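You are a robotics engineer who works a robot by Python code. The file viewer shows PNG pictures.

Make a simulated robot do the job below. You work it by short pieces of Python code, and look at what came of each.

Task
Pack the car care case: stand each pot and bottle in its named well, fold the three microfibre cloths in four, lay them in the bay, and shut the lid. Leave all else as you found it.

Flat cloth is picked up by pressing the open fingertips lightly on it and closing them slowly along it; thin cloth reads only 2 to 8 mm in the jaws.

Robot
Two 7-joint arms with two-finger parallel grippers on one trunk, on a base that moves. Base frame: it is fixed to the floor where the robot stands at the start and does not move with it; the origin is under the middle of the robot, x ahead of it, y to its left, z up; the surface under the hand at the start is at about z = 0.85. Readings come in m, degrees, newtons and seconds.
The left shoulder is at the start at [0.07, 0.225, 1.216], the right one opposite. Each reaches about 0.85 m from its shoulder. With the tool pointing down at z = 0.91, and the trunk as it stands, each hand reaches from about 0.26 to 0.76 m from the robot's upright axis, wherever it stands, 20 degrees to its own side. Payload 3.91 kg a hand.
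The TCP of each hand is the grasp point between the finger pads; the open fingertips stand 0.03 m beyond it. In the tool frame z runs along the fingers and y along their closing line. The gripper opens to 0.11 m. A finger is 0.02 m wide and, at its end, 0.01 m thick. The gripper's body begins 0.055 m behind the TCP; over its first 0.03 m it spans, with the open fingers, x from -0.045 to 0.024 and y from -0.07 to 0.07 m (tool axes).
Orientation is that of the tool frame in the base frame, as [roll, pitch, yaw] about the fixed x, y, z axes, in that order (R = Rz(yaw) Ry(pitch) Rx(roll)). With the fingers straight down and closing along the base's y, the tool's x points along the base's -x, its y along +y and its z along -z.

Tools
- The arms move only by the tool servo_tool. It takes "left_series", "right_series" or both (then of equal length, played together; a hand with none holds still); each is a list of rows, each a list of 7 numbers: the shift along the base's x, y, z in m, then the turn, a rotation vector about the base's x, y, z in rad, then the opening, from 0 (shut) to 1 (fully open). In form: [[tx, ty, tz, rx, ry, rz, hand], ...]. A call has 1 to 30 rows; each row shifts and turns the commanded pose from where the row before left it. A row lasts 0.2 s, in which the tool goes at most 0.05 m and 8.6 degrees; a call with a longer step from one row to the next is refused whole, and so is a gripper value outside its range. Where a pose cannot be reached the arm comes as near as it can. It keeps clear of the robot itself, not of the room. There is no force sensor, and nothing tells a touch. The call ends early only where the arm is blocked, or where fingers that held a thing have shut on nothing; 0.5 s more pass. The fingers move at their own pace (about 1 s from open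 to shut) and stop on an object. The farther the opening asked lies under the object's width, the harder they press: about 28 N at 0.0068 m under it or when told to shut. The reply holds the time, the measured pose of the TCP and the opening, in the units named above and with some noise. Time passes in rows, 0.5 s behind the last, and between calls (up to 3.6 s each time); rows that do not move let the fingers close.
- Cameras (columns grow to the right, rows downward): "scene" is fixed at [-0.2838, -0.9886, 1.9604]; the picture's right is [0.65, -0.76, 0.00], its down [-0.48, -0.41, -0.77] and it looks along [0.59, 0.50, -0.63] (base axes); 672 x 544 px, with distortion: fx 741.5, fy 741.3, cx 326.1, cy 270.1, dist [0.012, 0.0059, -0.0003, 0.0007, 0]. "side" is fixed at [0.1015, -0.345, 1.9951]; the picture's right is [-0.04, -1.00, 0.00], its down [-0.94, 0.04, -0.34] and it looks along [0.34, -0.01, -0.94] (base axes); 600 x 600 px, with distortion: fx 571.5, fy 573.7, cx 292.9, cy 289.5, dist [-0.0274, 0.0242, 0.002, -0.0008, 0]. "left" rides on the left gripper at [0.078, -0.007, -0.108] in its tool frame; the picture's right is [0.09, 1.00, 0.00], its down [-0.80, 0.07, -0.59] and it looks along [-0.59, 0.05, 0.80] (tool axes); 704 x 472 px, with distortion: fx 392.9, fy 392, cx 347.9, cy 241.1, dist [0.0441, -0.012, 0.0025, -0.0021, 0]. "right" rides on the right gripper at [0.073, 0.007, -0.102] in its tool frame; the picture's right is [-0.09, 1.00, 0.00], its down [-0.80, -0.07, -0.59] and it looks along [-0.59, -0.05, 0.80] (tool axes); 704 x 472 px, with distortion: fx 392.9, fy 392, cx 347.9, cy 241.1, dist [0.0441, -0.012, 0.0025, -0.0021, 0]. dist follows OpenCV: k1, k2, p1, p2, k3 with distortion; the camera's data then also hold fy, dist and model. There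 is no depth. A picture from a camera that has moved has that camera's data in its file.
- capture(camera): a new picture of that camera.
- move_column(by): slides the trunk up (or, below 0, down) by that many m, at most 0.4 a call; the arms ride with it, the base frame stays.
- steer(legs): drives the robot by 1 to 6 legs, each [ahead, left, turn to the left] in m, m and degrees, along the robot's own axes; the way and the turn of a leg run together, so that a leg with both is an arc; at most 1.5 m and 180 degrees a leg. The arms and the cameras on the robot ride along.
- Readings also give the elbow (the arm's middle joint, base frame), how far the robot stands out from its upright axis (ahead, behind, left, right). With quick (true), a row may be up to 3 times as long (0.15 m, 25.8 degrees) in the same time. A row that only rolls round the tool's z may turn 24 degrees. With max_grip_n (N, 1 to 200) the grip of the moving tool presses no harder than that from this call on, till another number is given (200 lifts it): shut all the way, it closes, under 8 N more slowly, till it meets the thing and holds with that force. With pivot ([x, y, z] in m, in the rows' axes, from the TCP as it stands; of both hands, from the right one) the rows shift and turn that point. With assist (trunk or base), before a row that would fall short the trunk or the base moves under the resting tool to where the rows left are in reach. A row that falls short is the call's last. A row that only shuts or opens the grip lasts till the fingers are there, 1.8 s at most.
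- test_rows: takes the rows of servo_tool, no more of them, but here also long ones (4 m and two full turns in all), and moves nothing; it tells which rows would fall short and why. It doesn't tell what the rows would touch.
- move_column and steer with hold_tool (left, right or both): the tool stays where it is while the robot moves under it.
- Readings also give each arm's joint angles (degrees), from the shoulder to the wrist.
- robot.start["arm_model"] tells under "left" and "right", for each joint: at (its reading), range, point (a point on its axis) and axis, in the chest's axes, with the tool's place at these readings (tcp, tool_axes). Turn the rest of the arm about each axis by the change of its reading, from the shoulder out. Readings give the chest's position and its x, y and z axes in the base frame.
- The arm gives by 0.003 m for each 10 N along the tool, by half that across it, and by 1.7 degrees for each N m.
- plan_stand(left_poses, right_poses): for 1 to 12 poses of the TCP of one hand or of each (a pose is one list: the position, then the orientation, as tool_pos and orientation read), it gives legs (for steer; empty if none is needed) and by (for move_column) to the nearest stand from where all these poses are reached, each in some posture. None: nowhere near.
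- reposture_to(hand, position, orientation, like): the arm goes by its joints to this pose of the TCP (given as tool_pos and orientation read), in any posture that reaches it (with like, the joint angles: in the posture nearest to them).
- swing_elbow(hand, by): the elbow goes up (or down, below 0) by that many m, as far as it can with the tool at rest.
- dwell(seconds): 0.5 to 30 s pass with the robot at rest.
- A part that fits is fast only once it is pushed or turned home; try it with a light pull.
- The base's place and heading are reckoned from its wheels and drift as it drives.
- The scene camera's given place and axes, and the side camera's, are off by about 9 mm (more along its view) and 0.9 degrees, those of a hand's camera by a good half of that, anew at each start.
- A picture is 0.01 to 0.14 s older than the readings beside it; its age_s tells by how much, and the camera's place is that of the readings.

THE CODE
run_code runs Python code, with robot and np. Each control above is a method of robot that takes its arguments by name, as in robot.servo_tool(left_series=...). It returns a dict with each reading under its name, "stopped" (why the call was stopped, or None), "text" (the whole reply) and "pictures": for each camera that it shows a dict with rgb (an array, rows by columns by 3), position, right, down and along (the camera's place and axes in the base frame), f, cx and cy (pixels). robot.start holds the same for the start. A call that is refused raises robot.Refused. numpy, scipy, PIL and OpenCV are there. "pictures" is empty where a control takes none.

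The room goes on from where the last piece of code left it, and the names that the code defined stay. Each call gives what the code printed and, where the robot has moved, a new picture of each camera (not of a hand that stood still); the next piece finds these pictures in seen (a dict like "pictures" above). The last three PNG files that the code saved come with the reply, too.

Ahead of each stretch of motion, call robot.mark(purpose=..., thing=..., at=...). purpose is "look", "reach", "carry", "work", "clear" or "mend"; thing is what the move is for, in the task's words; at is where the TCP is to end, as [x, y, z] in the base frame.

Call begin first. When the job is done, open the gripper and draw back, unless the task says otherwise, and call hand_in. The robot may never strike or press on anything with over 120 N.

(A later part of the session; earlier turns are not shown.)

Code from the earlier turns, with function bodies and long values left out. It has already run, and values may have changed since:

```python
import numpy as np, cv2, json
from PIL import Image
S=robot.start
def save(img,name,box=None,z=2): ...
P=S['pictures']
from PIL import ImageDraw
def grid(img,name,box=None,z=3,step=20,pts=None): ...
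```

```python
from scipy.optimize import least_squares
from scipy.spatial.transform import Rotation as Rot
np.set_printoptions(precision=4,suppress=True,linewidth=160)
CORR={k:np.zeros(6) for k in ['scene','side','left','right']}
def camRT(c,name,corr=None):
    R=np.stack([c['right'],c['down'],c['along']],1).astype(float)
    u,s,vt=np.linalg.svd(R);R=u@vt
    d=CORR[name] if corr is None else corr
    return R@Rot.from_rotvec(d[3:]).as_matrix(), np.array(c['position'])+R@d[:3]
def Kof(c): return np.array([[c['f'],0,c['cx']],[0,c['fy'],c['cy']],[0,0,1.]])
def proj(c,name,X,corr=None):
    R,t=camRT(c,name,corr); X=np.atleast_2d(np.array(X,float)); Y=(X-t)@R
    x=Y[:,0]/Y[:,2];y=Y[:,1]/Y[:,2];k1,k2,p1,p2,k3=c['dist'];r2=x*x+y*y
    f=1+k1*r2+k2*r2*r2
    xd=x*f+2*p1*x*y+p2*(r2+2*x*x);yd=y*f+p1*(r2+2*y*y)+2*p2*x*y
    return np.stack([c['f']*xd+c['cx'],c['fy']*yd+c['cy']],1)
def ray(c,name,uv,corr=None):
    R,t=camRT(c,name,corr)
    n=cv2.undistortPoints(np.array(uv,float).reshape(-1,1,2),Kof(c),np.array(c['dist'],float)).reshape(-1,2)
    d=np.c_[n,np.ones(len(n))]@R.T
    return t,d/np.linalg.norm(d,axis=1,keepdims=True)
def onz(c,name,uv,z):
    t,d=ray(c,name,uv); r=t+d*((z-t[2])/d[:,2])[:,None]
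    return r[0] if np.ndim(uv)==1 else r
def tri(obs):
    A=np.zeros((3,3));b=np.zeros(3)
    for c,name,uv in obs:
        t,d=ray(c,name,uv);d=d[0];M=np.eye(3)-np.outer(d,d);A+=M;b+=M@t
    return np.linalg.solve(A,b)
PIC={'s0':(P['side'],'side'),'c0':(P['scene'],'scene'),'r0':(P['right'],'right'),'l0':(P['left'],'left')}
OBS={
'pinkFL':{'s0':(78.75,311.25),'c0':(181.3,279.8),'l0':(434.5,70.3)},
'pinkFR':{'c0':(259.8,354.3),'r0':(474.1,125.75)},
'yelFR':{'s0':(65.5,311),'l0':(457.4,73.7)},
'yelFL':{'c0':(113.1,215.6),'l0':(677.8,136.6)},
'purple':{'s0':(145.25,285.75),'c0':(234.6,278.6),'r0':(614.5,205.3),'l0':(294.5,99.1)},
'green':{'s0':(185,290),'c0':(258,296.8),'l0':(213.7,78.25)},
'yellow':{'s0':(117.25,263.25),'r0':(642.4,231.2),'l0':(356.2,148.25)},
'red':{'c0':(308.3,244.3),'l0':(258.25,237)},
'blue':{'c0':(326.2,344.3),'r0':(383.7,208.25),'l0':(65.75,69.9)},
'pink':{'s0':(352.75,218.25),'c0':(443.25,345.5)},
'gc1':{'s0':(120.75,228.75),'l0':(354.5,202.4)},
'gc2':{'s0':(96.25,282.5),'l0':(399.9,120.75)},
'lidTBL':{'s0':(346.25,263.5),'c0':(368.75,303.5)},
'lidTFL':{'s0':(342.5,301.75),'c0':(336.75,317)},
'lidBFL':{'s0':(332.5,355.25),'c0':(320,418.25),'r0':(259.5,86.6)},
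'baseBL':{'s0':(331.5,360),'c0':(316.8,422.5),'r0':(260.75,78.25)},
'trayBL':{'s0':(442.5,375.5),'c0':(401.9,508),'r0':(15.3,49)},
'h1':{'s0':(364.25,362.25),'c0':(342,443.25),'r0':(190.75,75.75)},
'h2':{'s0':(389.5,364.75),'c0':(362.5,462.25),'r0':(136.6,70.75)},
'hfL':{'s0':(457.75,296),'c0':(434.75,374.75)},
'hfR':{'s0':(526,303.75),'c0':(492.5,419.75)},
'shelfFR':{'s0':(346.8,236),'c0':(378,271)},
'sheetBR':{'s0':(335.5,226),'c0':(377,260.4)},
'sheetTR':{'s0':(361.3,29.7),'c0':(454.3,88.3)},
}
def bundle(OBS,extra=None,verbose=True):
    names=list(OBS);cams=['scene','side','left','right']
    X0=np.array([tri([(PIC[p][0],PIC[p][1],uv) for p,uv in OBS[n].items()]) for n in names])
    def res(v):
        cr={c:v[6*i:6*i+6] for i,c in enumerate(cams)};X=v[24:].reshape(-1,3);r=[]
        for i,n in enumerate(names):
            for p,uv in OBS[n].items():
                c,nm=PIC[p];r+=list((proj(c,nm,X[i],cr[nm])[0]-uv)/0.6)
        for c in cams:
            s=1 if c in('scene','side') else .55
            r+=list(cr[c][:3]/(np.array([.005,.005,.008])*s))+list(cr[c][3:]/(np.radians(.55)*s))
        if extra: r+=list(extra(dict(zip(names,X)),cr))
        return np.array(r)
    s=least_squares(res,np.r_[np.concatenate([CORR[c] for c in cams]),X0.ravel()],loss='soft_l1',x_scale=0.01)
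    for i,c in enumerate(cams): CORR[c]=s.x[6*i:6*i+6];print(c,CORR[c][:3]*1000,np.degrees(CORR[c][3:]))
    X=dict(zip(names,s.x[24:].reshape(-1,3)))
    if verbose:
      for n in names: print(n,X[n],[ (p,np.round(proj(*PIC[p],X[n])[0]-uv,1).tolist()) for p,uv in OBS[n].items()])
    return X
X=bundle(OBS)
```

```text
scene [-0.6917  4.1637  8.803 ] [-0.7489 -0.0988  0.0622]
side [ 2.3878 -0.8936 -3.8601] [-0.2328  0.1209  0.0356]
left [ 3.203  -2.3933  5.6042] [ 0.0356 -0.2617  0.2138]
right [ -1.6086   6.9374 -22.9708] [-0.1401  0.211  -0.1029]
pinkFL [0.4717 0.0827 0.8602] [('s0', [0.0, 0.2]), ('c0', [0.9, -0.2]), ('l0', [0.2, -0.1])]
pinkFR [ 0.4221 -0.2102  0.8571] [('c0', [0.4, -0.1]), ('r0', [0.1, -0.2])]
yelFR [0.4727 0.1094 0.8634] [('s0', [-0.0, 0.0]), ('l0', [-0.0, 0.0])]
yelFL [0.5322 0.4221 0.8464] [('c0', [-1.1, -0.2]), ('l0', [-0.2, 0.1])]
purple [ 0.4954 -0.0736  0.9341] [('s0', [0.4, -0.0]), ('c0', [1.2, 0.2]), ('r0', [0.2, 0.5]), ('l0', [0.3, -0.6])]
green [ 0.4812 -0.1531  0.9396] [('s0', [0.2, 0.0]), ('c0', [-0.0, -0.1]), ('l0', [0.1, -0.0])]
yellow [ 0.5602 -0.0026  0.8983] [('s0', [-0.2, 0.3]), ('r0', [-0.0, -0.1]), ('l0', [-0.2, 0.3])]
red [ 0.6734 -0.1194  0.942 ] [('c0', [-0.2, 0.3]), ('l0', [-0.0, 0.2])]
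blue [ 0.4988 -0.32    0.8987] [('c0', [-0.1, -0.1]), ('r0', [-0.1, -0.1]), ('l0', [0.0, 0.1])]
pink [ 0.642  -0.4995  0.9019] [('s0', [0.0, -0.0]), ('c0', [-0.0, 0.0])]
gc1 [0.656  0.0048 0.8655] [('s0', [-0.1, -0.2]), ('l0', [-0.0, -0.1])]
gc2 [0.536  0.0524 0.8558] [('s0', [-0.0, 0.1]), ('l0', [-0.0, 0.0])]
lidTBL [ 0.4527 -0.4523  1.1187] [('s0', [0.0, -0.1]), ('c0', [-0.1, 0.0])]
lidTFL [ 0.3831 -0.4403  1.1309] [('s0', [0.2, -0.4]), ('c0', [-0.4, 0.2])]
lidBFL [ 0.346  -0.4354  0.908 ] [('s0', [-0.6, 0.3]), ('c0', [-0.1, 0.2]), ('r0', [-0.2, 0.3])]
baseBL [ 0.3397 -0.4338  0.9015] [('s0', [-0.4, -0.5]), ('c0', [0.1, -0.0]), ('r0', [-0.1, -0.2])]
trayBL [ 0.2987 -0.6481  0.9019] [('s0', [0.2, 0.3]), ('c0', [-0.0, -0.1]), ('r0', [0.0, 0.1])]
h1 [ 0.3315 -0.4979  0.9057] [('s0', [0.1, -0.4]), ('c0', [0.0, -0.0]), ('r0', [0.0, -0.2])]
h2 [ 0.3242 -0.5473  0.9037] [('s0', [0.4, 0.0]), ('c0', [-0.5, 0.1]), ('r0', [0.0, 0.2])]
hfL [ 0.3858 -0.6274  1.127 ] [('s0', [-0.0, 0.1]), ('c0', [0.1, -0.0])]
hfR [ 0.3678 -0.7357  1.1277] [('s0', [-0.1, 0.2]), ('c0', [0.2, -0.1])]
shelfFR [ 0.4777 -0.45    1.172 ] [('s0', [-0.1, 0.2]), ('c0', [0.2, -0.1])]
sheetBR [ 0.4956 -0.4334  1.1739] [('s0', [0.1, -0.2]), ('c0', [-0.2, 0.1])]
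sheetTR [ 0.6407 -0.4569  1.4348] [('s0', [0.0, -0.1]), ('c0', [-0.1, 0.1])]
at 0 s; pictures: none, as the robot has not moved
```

```python
def multi(items,name,cols=2):
    ims=[]
    for it in items:
        grid(it[0],'_t.png',*it[1:]); ims.append(Image.open('_t.png').copy())
    w=max(i.width for i in ims);h=max(i.height for i in ims);rows=(len(ims)+cols-1)//cols
    o=Image.new('RGB',(w*cols,h*rows))
    for k,i in enumerate(ims): o.paste(i,((k%cols)*w,(k//cols)*h))
    import os; os.remove('_t.png')
    o.save(name)
def bright(img,g=0.6): return (255*(img/255.)**g).astype(np.uint8)
multi([(bright(P['left']['rgb']),(100,140,200,240),7,10),(bright(P['left']['rgb']),(440,165,540,265),7,10),(bright(P['right']['rgb']),(140,155,240,255),7,10),(bright(P['right']['rgb']),(450,135,550,235),7,10)],'a.png')
def ortho(c,name,z,xr=(-0.1,0.85),yr=(-1.05,0.55),res=0.001,fn=None,step=0.1):
    xs=np.arange(xr[1],xr[0],-res);ys=np.arange(yr[1],yr[0],-res)
    G=np.stack(np.meshgrid(xs,ys,indexing='ij'),-1).reshape(-1,2)
    G=np.c_[G,np.full(len(G),z)]
    uv=proj(c,name,G).reshape(len(xs),len(ys),2).astype(np.float32)
    R,t=camRT(c,name);Y=(G-t)@R; bad=((Y[:,2]<0.01)|(np.hypot(Y[:,0],Y[:,1])>1.3*Y[:,2])).reshape(len(xs),len(ys)); uv[bad]=-10
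    o=cv2.remap(c['rgb'],uv[...,0],uv[...,1],cv2.INTER_CUBIC)
    im=Image.fromarray(o);d=ImageDraw.Draw(im)
    if step:
      for x in np.arange(np.ceil(xr[0]/step)*step,xr[1],step):
        Yp=(xr[1]-x)/res; d.text((2,Yp-5),'%.2f'%x,fill=(255,255,0))
        for y in np.arange(np.ceil(yr[0]/step)*step,yr[1],step):
            Xp=(yr[1]-y)/res; d.line([Xp-3,Yp,Xp+3,Yp],fill=(0,255,255));d.line([Xp,Yp-3,Xp,Yp+3],fill=(0,255,255))
      for y in np.arange(np.ceil(yr[0]/step)*step,yr[1],step): d.text(((yr[1]-y)/res-10,2),'%.2f'%y,fill=(255,255,0))
    if fn: im.save(fn)
    return im
ortho(P['side'],'side',0.853,fn='b.png');ortho(P['scene'],'scene',0.853,fn='c.png')
```

```text
at 0 s; pictures: a.png, b.png, c.png
```

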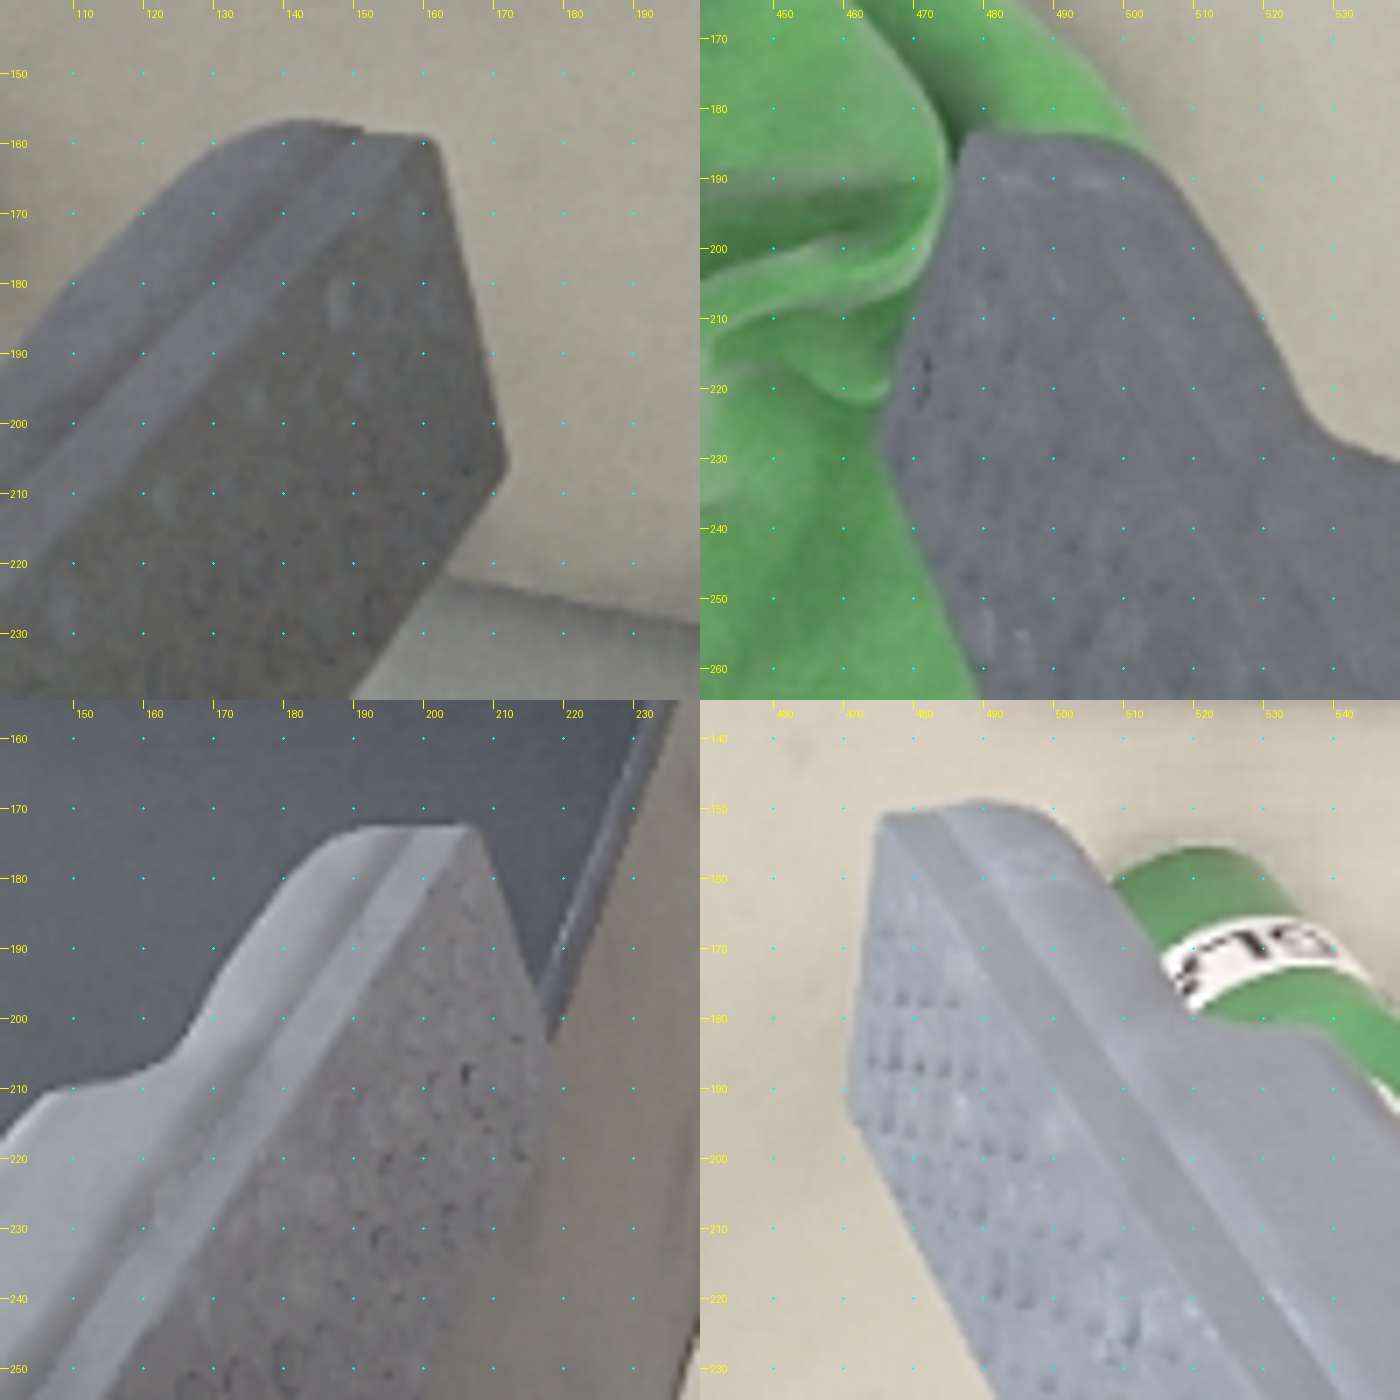

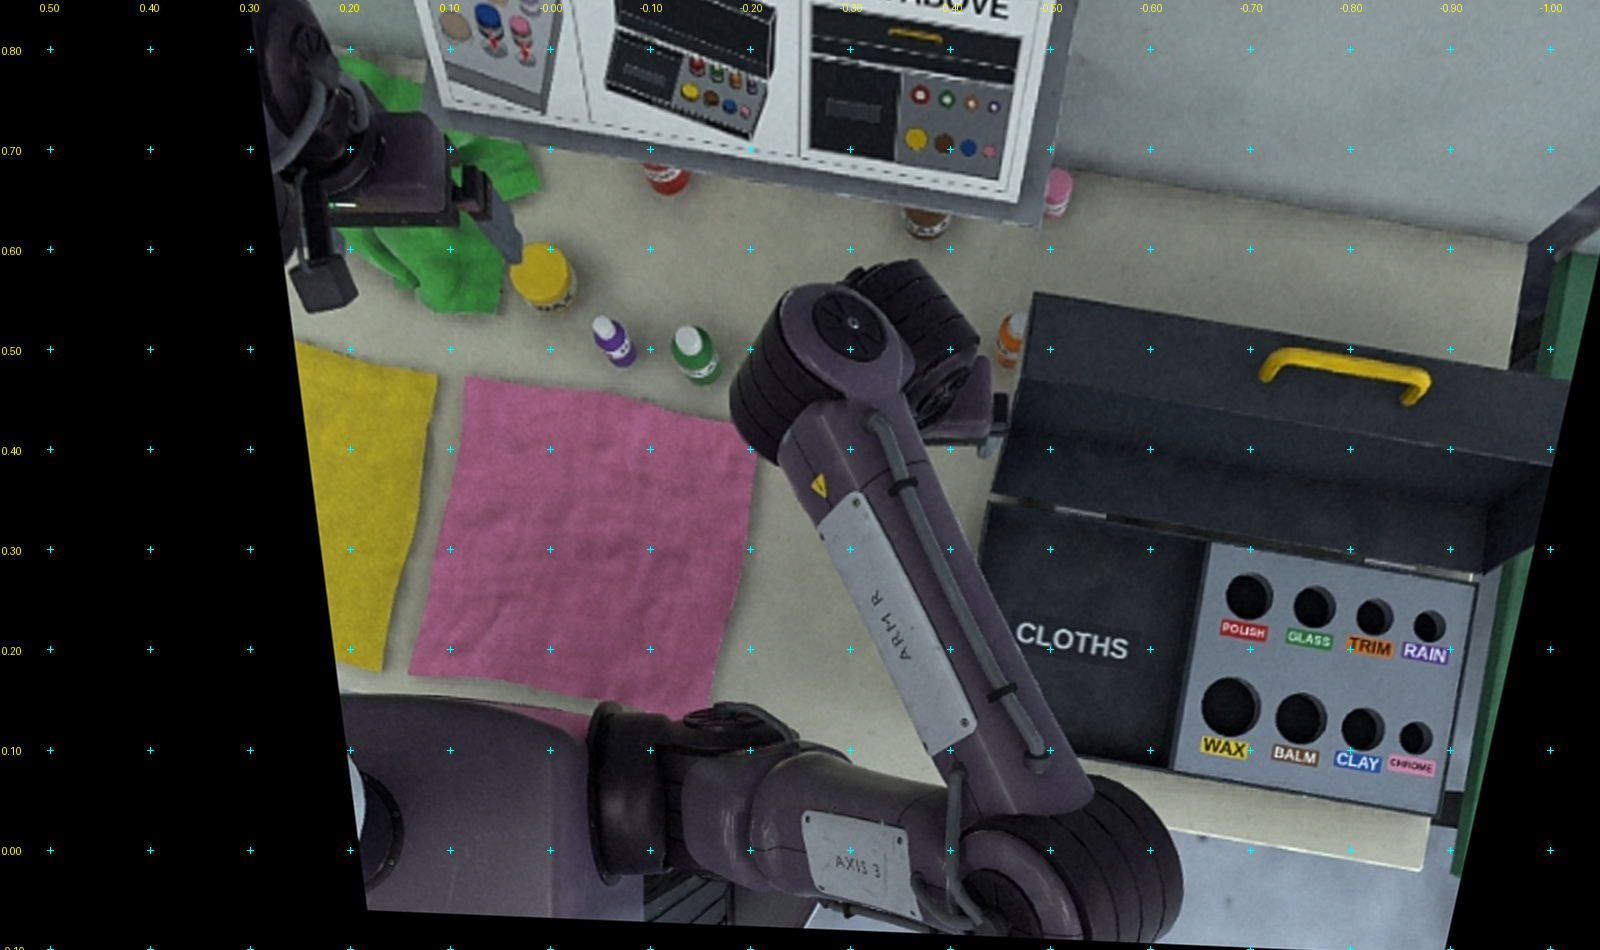

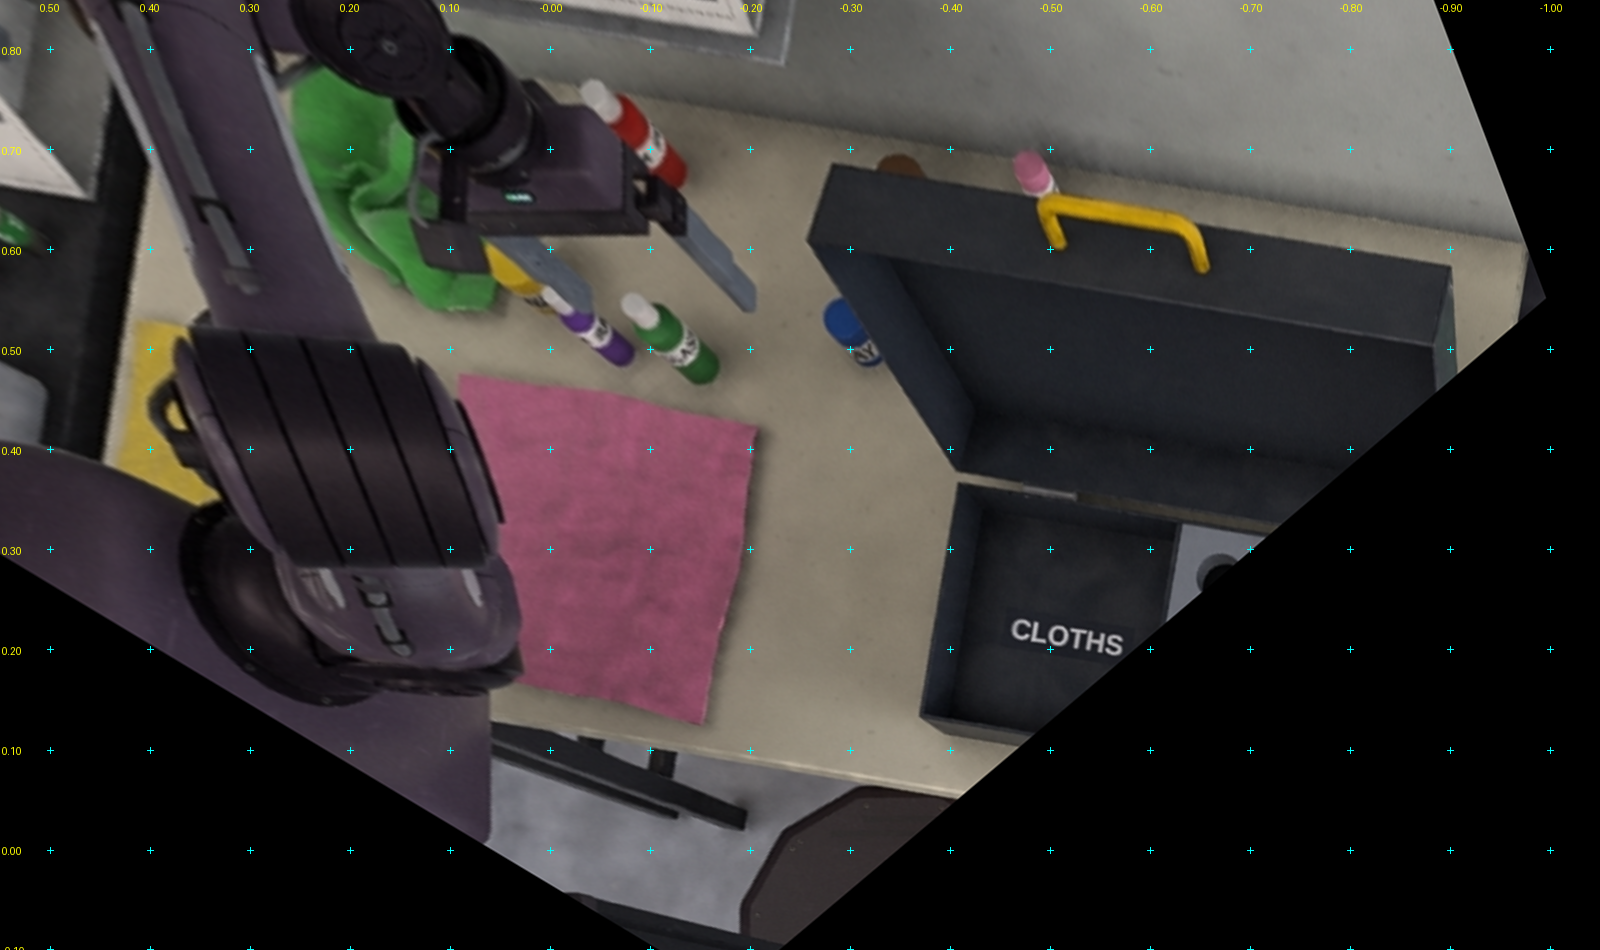

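```python
def Rof(o): return Rot.from_euler('xyz',o,degrees=True).as_matrix()
def toolpose(r,h): return np.array(r[h+'_tool_pos'],float),Rof(r[h+'_orientation'])
FING=[('l0','left',S,[((1,-1),(162,159.3)),((-1,-1),(172.3,206.3)),((1,1),(477.5,183.3)),((-1,1),(464.5,228))]),
      ('r0','right',S,[((1,-1),(207.3,172.3)),((1,1),(475,151)),((-1,1),(470.3,193.5))])]
def bundle(OBS,extra=None,verbose=True):
    global FG
    names=list(OBS);cams=['scene','side','left','right']
    X0=np.array([tri([(PIC[p][0],PIC[p][1],uv) for p,uv in OBS[n].items()]) for n in names])
    def res(v):
        cr={c:v[6*i:6*i+6] for i,c in enumerate(cams)};X=v[27:].reshape(-1,3);r=[];fg=v[24:27]
        for i,n in enumerate(names):
            for p,uv in OBS[n].items():
                c,nm=PIC[p];r+=list((proj(c,nm,X[i],cr[nm])[0]-uv)/0.6)
        for p,h,rd,L in FING:
            t,R=toolpose(rd,h)
            for (sx,sy),uv in L:
                r+=list((proj(PIC[p][0],h,t+R@(fg*[sx,sy,1]),cr[h])[0]-uv)/1.0)
        r+=list((fg-[.0098,.055,.03])/[.001,.0004,.0007])
        for c in cams:
            s=1 if c in('scene','side') else .55
            r+=list(cr[c][:3]/(np.array([.006,.006,.025])*s))+list(cr[c][3:]/(np.radians(.55)*s))
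        if extra: r+=list(extra(dict(zip(names,X)),cr))
        return np.array(r)
    s=least_squares(res,np.r_[np.concatenate([CORR[c] for c in cams]),.01,.055,.03,X0.ravel()],loss='soft_l1',f_scale=2,x_scale=0.01)
    for i,c in enumerate(cams): CORR[c]=s.x[6*i:6*i+6];print(c,CORR[c][:3]*1000,np.degrees(CORR[c][3:]))
    X=dict(zip(names,s.x[27:].reshape(-1,3)));FG=s.x[24:27];print('finger',FG)
    for p,h,rd,L in FING:
        t,R=toolpose(rd,h);print(p,[np.round(proj(PIC[p][0],h,t+R@(FG*[sx,sy,1]))[0]-uv,1).tolist() for (sx,sy),uv in L])
    if verbose:
      for n in names: print(n,X[n],[ (p,np.round(proj(*PIC[p],X[n])[0]-uv,1).tolist()) for p,uv in OBS[n].items()])
    return X
X=bundle(OBS)
r=robot.test_rows(right_series=[[0.1,0.15,-0.1,0,0,0,1],[0.05,0.04,-0.15,0,0,0,1]])
print(r)
```

```text
scene [-0.0504  6.3646 11.0524] [-0.7575 -0.1435  0.1697]
side [ 0.7067 -1.5471 -1.3627] [-0.2349 -0.0299  0.0695]
left [10.9753 -2.7764 14.2859] [ 0.0729 -0.3529  0.1675]
right [  2.082    4.5878 -16.5611] [-0.1554  0.3435 -0.0492]
finger [0.0096 0.055  0.03  ]
l0 [[-0.0, -0.4], [0.2, 0.6], [0.5, 0.2], [-0.5, -0.3]]
r0 [[-0.0, -0.1], [0.2, 0.5], [-0.1, -0.5]]
pinkFL [0.4759 0.0905 0.8509] [('s0', [0.1, 0.2]), ('c0', [0.7, -0.2]), ('l0', [0.3, -0.2])]
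pinkFR [ 0.4259 -0.2044  0.8473] [('c0', [0.3, -0.1]), ('r0', [0.1, -0.1])]
yelFR [0.4767 0.1168 0.8556] [('s0', [0.1, -0.1]), ('l0', [0.0, -0.0])]
yelFL [0.5356 0.4277 0.8401] [('c0', [-0.9, -0.2]), ('l0', [-0.3, 0.1])]
purple [ 0.5    -0.0664  0.9247] [('s0', [0.2, -0.1]), ('c0', [0.9, 0.1]), ('r0', [0.1, 0.4]), ('l0', [0.3, -0.6])]
green [ 0.486  -0.1467  0.9294] [('s0', [0.1, -0.0]), ('c0', [-0.1, 0.0]), ('l0', [0.0, 0.0])]
yellow [0.5648 0.0047 0.8895] [('s0', [-0.3, 0.3]), ('r0', [-0.0, -0.2]), ('l0', [-0.2, 0.3])]
red [ 0.6797 -0.1128  0.9317] [('c0', [-0.3, 0.4]), ('l0', [-0.1, 0.3])]
blue [ 0.5037 -0.315   0.8884] [('c0', [0.0, -0.1]), ('r0', [0.0, -0.1]), ('l0', [-0.0, 0.1])]
pink [ 0.6475 -0.4958  0.8915] [('s0', [-0.0, 0.0]), ('c0', [0.0, -0.0])]
gc1 [0.6614 0.0122 0.8558] [('s0', [-0.0, -0.1]), ('l0', [-0.0, -0.1])]
gc2 [0.5402 0.0598 0.8476] [('s0', [-0.0, 0.1]), ('l0', [-0.0, 0.0])]
lidTBL [ 0.4566 -0.4488  1.1107] [('s0', [0.0, -0.1]), ('c0', [-0.1, 0.0])]
lidTFL [ 0.3865 -0.4369  1.1231] [('s0', [0.2, -0.4]), ('c0', [-0.4, 0.2])]
lidBFL [ 0.3491 -0.4315  0.8989] [('s0', [-0.5, 0.3]), ('c0', [-0.1, 0.2]), ('r0', [-0.2, 0.3])]
baseBL [ 0.3427 -0.4299  0.8923] [('s0', [-0.4, -0.4]), ('c0', [0.1, 0.0]), ('r0', [-0.1, -0.2])]
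trayBL [ 0.3016 -0.6453  0.8924] [('s0', [0.2, 0.3]), ('c0', [0.0, -0.1]), ('r0', [0.1, 0.1])]
h1 [ 0.3345 -0.4942  0.8964] [('s0', [0.1, -0.4]), ('c0', [0.0, -0.0]), ('r0', [0.0, -0.2])]
h2 [ 0.3272 -0.544   0.8943] [('s0', [0.4, 0.0]), ('c0', [-0.4, 0.1]), ('r0', [0.1, 0.2])]
hfL [ 0.3891 -0.625   1.119 ] [('s0', [-0.0, 0.1]), ('c0', [0.1, -0.0])]
hfR [ 0.371  -0.7338  1.1196] [('s0', [-0.1, 0.3]), ('c0', [0.2, -0.1])]
shelfFR [ 0.4818 -0.4467  1.1643] [('s0', [-0.1, 0.2]), ('c0', [0.2, -0.1])]
sheetBR [ 0.4998 -0.43    1.1662] [('s0', [0.1, -0.2]), ('c0', [-0.2, 0.1])]
sheetTR [ 0.6459 -0.4543  1.4285] [('s0', [-0.0, 0.0]), ('c0', [0.0, -0.0])]
{'stopped': None, 'text': 'right hand would fall short: row 2 (row 2: joint 1, 2 at its end (1 is at the shoulder); short by 0.011 m and 0.0 degrees; another posture of the arm reaches the last pose; with assist the robot looks for a place from which the rows are in reach)', 'right hand would fall short': 'row 2 (row 2: joint 1, 2 at its end (1 is at the shoulder); short by 0.011 m and 0.0 degrees; another posture of the arm reaches the last pose; with assist the robot looks for a place from which the rows are in reach)', 'pictures': {}}
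at 0 s; pictures: scene, side
```

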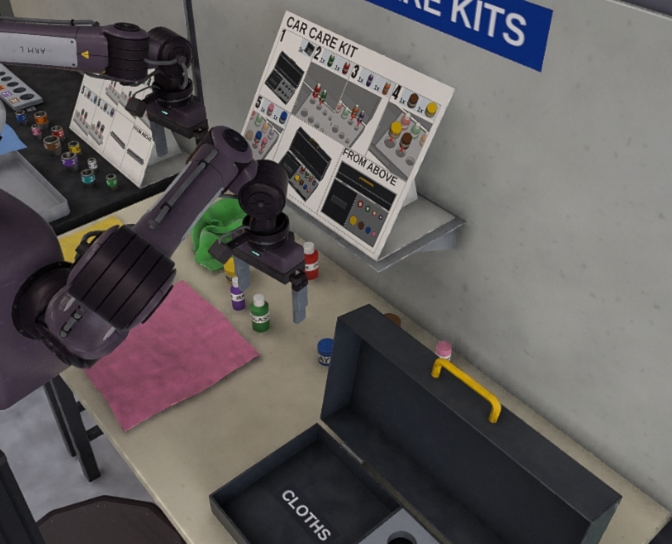

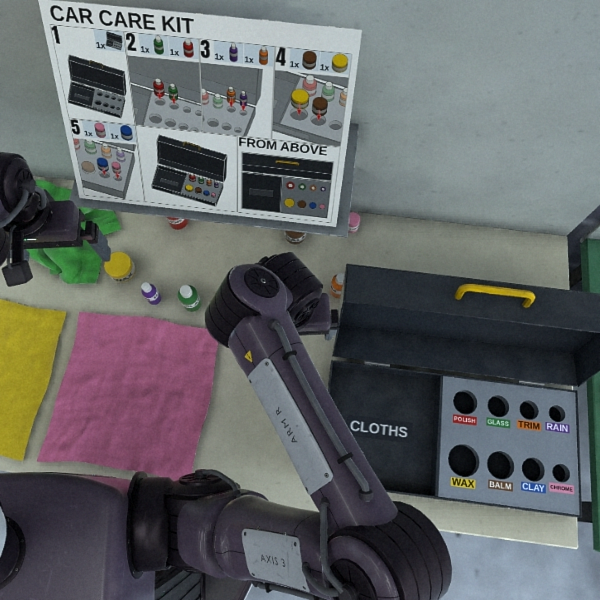

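```python
AM=S['arm_model']
CH_P=np.array(S['chest position']);CH_R=np.array(S['chest axes']).T
def rotm(a,th):
    K=np.array([[0,-a[2],a[1]],[a[2],0,-a[0]],[-a[1],a[0],0]]);return np.eye(3)+np.sin(th)*K+(1-np.cos(th))*K@K
ARM={}
for h in ['left','right']:
    m=AM[h];ax=np.array(m['axis']);ax/=np.linalg.norm(ax,axis=1,keepdims=True)
    u,s,vt=np.linalg.svd(np.array(m['tool_axes']).T)
    ARM[h]=dict(at=np.array(m['at']),pt=np.array(m['point']),ax=ax,tcp=np.array(m['tcp']),R=u@vt,rng=np.array(m['range']))
def fk(h,q,chp=None,chR=None):
    chp=CH_P if chp is None else chp; chR=CH_R if chR is None else chR
    m=ARM[h];R=chR.copy();t=chp.copy();pts=[];axs=[]
    dq=np.radians(np.array(q)-m['at'])
    for i in range(7):
        pts.append(R@m['pt'][i]+t);axs.append(R@m['ax'][i])
        Ri=rotm(m['ax'][i],dq[i]);t=t+R@(m['pt'][i]-Ri@m['pt'][i]);R=R@Ri
    return R@m['tcp']+t,R@m['R'],np.array(pts),np.array(axs)
def ik(h,p,R,q0,iters=60,qpref=None,k=0.0,margin=1,**kw):
    q=np.array(q0,float);rng=ARM[h]['rng']
    for it in range(iters):
        t,Rt,pts,axs=fk(h,q,**kw)
        e=np.r_[p-t,0.3*Rot.from_matrix(R@Rt.T).as_rotvec()]
        if np.linalg.norm(e)<1e-5 and k==0: break
        J=np.r_[np.cross(axs,t-pts).T,0.3*axs.T]
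        act=np.ones(7)
        for _ in range(3):
            Ja=J*act;Ji=Ja.T@np.linalg.inv(Ja@Ja.T+1e-4*np.eye(6));d=np.degrees(Ji@e)
            if qpref is not None and it<iters-6: d+=k*act*((np.eye(7)-Ji@Ja)@(qpref-q))
            hit=((q+d<rng[:,0]+margin)&(d<0)&(q<rng[:,0]+margin+.01))|((q+d>rng[:,1]-margin)&(d>0)&(q>rng[:,1]-margin-.01))
            if not hit.any(): break
            act[hit]=0
        d*=min(1,20/max(1e-9,abs(d).max()))
        q=np.clip(q+d,rng[:,0]+margin,rng[:,1]-margin)
    t,Rt,pts,axs=fk(h,q,**kw)
    return q,np.linalg.norm(np.r_[p-t,0.3*Rot.from_matrix(R@Rt.T).as_rotvec()])
for h in ARM:
    t,R,pts,axs=fk(h,np.zeros(7));print(h,t,'\n',R,'\n',pts,'\n',axs)
ZT=0.843
sd=P['side']
wl={'red':(464.8,401.5),'green':(497.9,405.3),'orange':(528.6,409.2),'purple':(556.4,412.8),'yellow':(463.2,459.9),'brown':(500.1,464.4),'blue':(532.7,468.6),'pink':(560.5,472.2)}
WELL={k:onz(sd,'side',v,0.892) for k,v in wl.items()}
for k in WELL: print(k,WELL[k])
for n,uv,z in [('caseBR',(576.3,389.8),.892),('caseFR',(580.8,516.5),.892),('divF',(436,496),.892),('tabFR',(577,547.5),ZT),('tabF',(440,530),ZT),('wallR',(566.8,235),ZT),('wallL',(372,213),ZT),('shelfFL',(68,206.5),1.164),('shelfBR',(357.5,124),1.164)]: print(n,onz(sd,'side',uv,z))
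print('caseFL',onz(P['scene'],'scene',(208.9,495.3),.892),'lidTFR',onz(P['scene'],'scene',(591,522),1.123),'shelfBR',onz(P['scene'],'scene',(465.5,221),1.164))
print('orange',onz(P['right'],'right',(262.4,232.4),.93),'brown',onz(P['left'],'left',(52.8,175.3),.889))
print('wall L cam',onz(P['left'],'left',[(0,190),(170,222),(480,286)],ZT))
print('shelf L cam',onz(P['left'],'left',[(362,308),(135,269)],1.164))
```

```text
left [0.0702 0.2252 0.3659] 
 [[-1.     -0.0001  0.0002]
 [-0.0001  1.      0.0001]
 [-0.0002  0.0001 -1.    ]] 
 [[0.07   0.1551 1.2159]
 [0.07   0.2251 1.2159]
 [0.07   0.2251 1.1259]
 [0.0901 0.2252 0.9159]
 [0.0701 0.2252 0.631 ]
 [0.0701 0.2252 0.5559]
 [0.0701 0.2252 0.5009]] 
 [[ 0.     -1.      0.    ]
 [ 1.      0.     -0.    ]
 [-0.     -0.0001  1.    ]
 [ 0.0001 -1.     -0.0001]
 [ 1.      0.0001  0.0002]
 [ 0.0001 -1.     -0.0001]
 [-0.0002 -0.0001  1.    ]]
right [ 0.0699 -0.2249  0.3656] 
 [[-1.     -0.     -0.0001]
 [-0.      1.      0.    ]
 [ 0.0001  0.     -1.    ]] 
 [[ 0.07   -0.1549  1.2159]
 [ 0.07   -0.2249  1.2158]
 [ 0.07   -0.225   1.1258]
 [ 0.0899 -0.2249  0.9157]
 [ 0.0699 -0.2249  0.6307]
 [ 0.0699 -0.225   0.5556]
 [ 0.0699 -0.2249  0.5006]] 
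 [[ 0.     -1.      0.    ]
 [-1.      0.      0.0001]
 [-0.0001  0.     -1.    ]
 [-0.0001 -1.     -0.    ]
 [-1.      0.0001  0.0001]
 [-0.0001 -1.      0.    ]
 [-0.0001  0.     -1.    ]]
red [ 0.2506 -0.6818  0.892 ]
green [ 0.2407 -0.7445  0.892 ]
orange [ 0.2308 -0.8025  0.892 ]
purple [ 0.2218 -0.8548  0.892 ]
yellow [ 0.1438 -0.6638  0.892 ]
brown [ 0.1329 -0.7315  0.892 ]
blue [ 0.1228 -0.791   0.892 ]
pink [ 0.1143 -0.8417  0.892 ]
caseBR [ 0.2636 -0.9022  0.892 ]
caseFR [ 0.0372 -0.8637  0.892 ]
divF [ 0.0833 -0.6054  0.892 ]
tabFR [-0.0183 -0.8685  0.843 ]
tabF [ 0.0226 -0.6172  0.843 ]
wallR [ 0.612  -0.9769  0.843 ]
wallL [ 0.6828 -0.5467  0.843 ]
shelfFL [0.5543 0.0045 1.164 ]
shelfBR [ 0.6926 -0.481   1.164 ]
caseFL [ 0.118 -0.392  0.892] lidTFR [ 0.3086 -0.9075  1.123 ] shelfBR [ 0.6919 -0.4818  1.164 ]
orange [ 0.4981 -0.4557  0.93  ] brown [ 0.6347 -0.3733  0.889 ]
wall L cam [[ 0.6914 -0.4889  0.843 ]
 [ 0.7275 -0.264   0.843 ]
 [ 0.8183  0.2454  0.843 ]]
shelf L cam [[ 0.5598  0.0041  1.164 ]
 [ 0.5371 -0.136   1.164 ]]
at 0 s; pictures: none, as the robot has not moved
```

```python
TH=np.radians(-9.5);RT=rotm([0,0,1.],TH)   # table frame (u,v,z)
def T2B(p): return np.array(p,float)@RT.T
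def B2T(p): return np.array(p,float)@RT
def box(lo,hi,R=np.eye(3),o=np.zeros(3)):
    lo=np.array(lo,float);hi=np.array(hi,float);return (RT@(o+R@((lo+hi)/2)),RT@R,(hi-lo)/2)
HINGE=np.array([0.4125,0,0.8955])
def lidboxes(ang=99.8):
    R=rotm([0,1.,0],np.radians(ang));L=.2315;D=.075;v0,v1=-.846,-.3675
    return {'lidtop':box([-L,v0,D-.005],[0,v1,D],R,HINGE),'lidfront':box([-L,v0,0],[-L+.005,v1,D],R,HINGE),'lidback':box([-.005,v0,0],[0,v1,D],R,HINGE),
     'lidL':box([-L,v1-.005,0],[0,v1,D],R,HINGE),'lidR':box([-L,v0,0],[0,v0+.005,D],R,HINGE),'handle':box([-L-.035,-.67,.005],[-L,-.545,.02],R,HINGE)}
OB={'table':box([.125,-.86,.80],[.77,.54,ZT]),'wall':box([.763,-1,0],[.9,1,2.5]),'shelf':box([.549,-.363,1.150],[.763,.098,1.165]),
 'sheet':box([0,-.345,0],[.1,.08,.31],rotm([0,1.,0],np.radians(29.5)),np.array([.563,0,1.165])+[0,0,0.0]),
 'brR':box([.66,-.35,1.09],[.763,-.28,1.15]),'brL':box([.66,.015,1.09],[.763,.085,1.15]),
 'tray':box([.181,-.846,ZT],[.409,-.583,.892]),'bayL':box([.181,-.372,ZT],[.409,-.3675,.892]),'bayF':box([.181,-.59,ZT],[.186,-.3675,.892]),'bayB':box([.404,-.59,ZT],[.409,-.3675,.892])}
OB['sheet']=box([0,-.345,0],[.004,.08,.31],rotm([0,1.,0],np.radians(29.5)),np.array([.563,0,1.165]))
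OB.update(lidboxes())
IT={'green':[.486,-.1467,.9294,.019],'purple':[.5,-.0664,.9247,.0135],'red':[.6797,-.1128,.9317,.021],'yellow':[.5648,.0047,.8895,.028],'blue':[.5037,-.315,.8884,.02],'pink':[.6475,-.4958,.8915,.015],'brown':[.6347,-.3733,.889,.023],'orange':[.4981,-.4557,.93,.016]}
def itembox(k):
    x,y,z,r=IT[k];return (np.array([x,y,(z+ZT)/2]),np.eye(3),np.array([r,r,(z-ZT)/2]))
def handsph(h,gap=0.06):
    L=[]
    for s in(-1,1):
        for z in np.arange(.025,-.06,-.012):
            for x in(-.005,.005): L.append([x,s*(gap/2+.005),z,.0055,0])
    for y in np.linspace(-.056,.056,7):
        for x in(-.031,-.01,.010):
            for z in(-.069,-.085,-.10): L.append([x,y,z,.016,1])
    sy=1 if h=='right' else -1
    L+=[[.088,sy*.007,-.112,.029,2],[.06,sy*.007,-.125,.018,2],[0,0,-.13,.043,1]]
    return np.array(L)
def spheres(h,q,gap=.06,**kw):
    t,R,pts,axs=fk(h,q,**kw);H=handsph(h,gap)
    C=[np.c_[H[:,:3]@R.T+t,H[:,3:]]];L=[]
    for a in(-.018,.018): L+=[[*(pts[5]+a*axs[5]),.046,3],[*(pts[4]+a*axs[4]),.048,4],[*(pts[3]+a*axs[3]),.062,6]]
    for f in np.linspace(.2,.85,6): L.append([*(pts[3]*(1-f)+pts[4]*f),.042,5])
    for f in np.linspace(0,.8,5): L.append([*(pts[1]*(1-f)+pts[3]*f),.056,7])
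    return np.r_[C[0],np.array(L)]
PN=['finger','body','cam','j6','j5','fore','elbow','upper']
def clear(h,q,gap=.06,skip=(),fing=False,allr=False,**kw):
    Sp=spheres(h,q,gap,**kw)
    if not fing: Sp=Sp[Sp[:,4]>0]
    out=[]
    for n,(c,R,e) in list(OB.items())+[(k,itembox(k)) for k in IT]:
        if n in skip: continue
        d=np.abs((Sp[:,:3]-c)@R)-e;dd=np.linalg.norm(np.maximum(d,0),axis=1)+np.minimum(d.max(1),0)-Sp[:,3]
        i=dd.argmin();out.append((round(float(dd[i]),3),n,PN[int(Sp[i,4])]))
    out.sort();return out if allr else out[0]
def overlay(c,name,fn,qs,z=2,boxes=True):
    im=Image.fromarray(c['rgb']).resize((c['rgb'].shape[1]*z,c['rgb'].shape[0]*z),Image.BICUBIC);d=ImageDraw.Draw(im);R,t=camRT(c,name)
    for h,q in qs.items():
        for s in spheres(h,q,.11):
            uv=(proj(c,name,s[:3])[0]+.5)*z;r=s[3]*c['f']/((s[:3]-t)@R[:,2])*z
            d.ellipse([uv[0]-r,uv[1]-r,uv[0]+r,uv[1]+r],outline=(0,255,0))
    if boxes:
      for n,(cc,Rb,e) in OB.items():
        if n=='wall':continue
        V=np.array([[a,b,g] for a in(-1,1) for b in(-1,1) for g in(-1,1)]);uv=(proj(c,name,cc+(V*e)@Rb.T)+.5)*z
        for i in range(8):
            for j in range(i):
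                if np.abs(V[i]-V[j]).sum()==2:d.line([*uv[i],*uv[j]],fill=(255,0,0))
    im.save(fn)
qs={h:S[h+'_joint angles'] for h in ARM}
overlay(P['side'],'side','a.png',qs);overlay(P['scene'],'scene','b.png',qs)
```

```text
at 0 s; pictures: a.png, b.png
```

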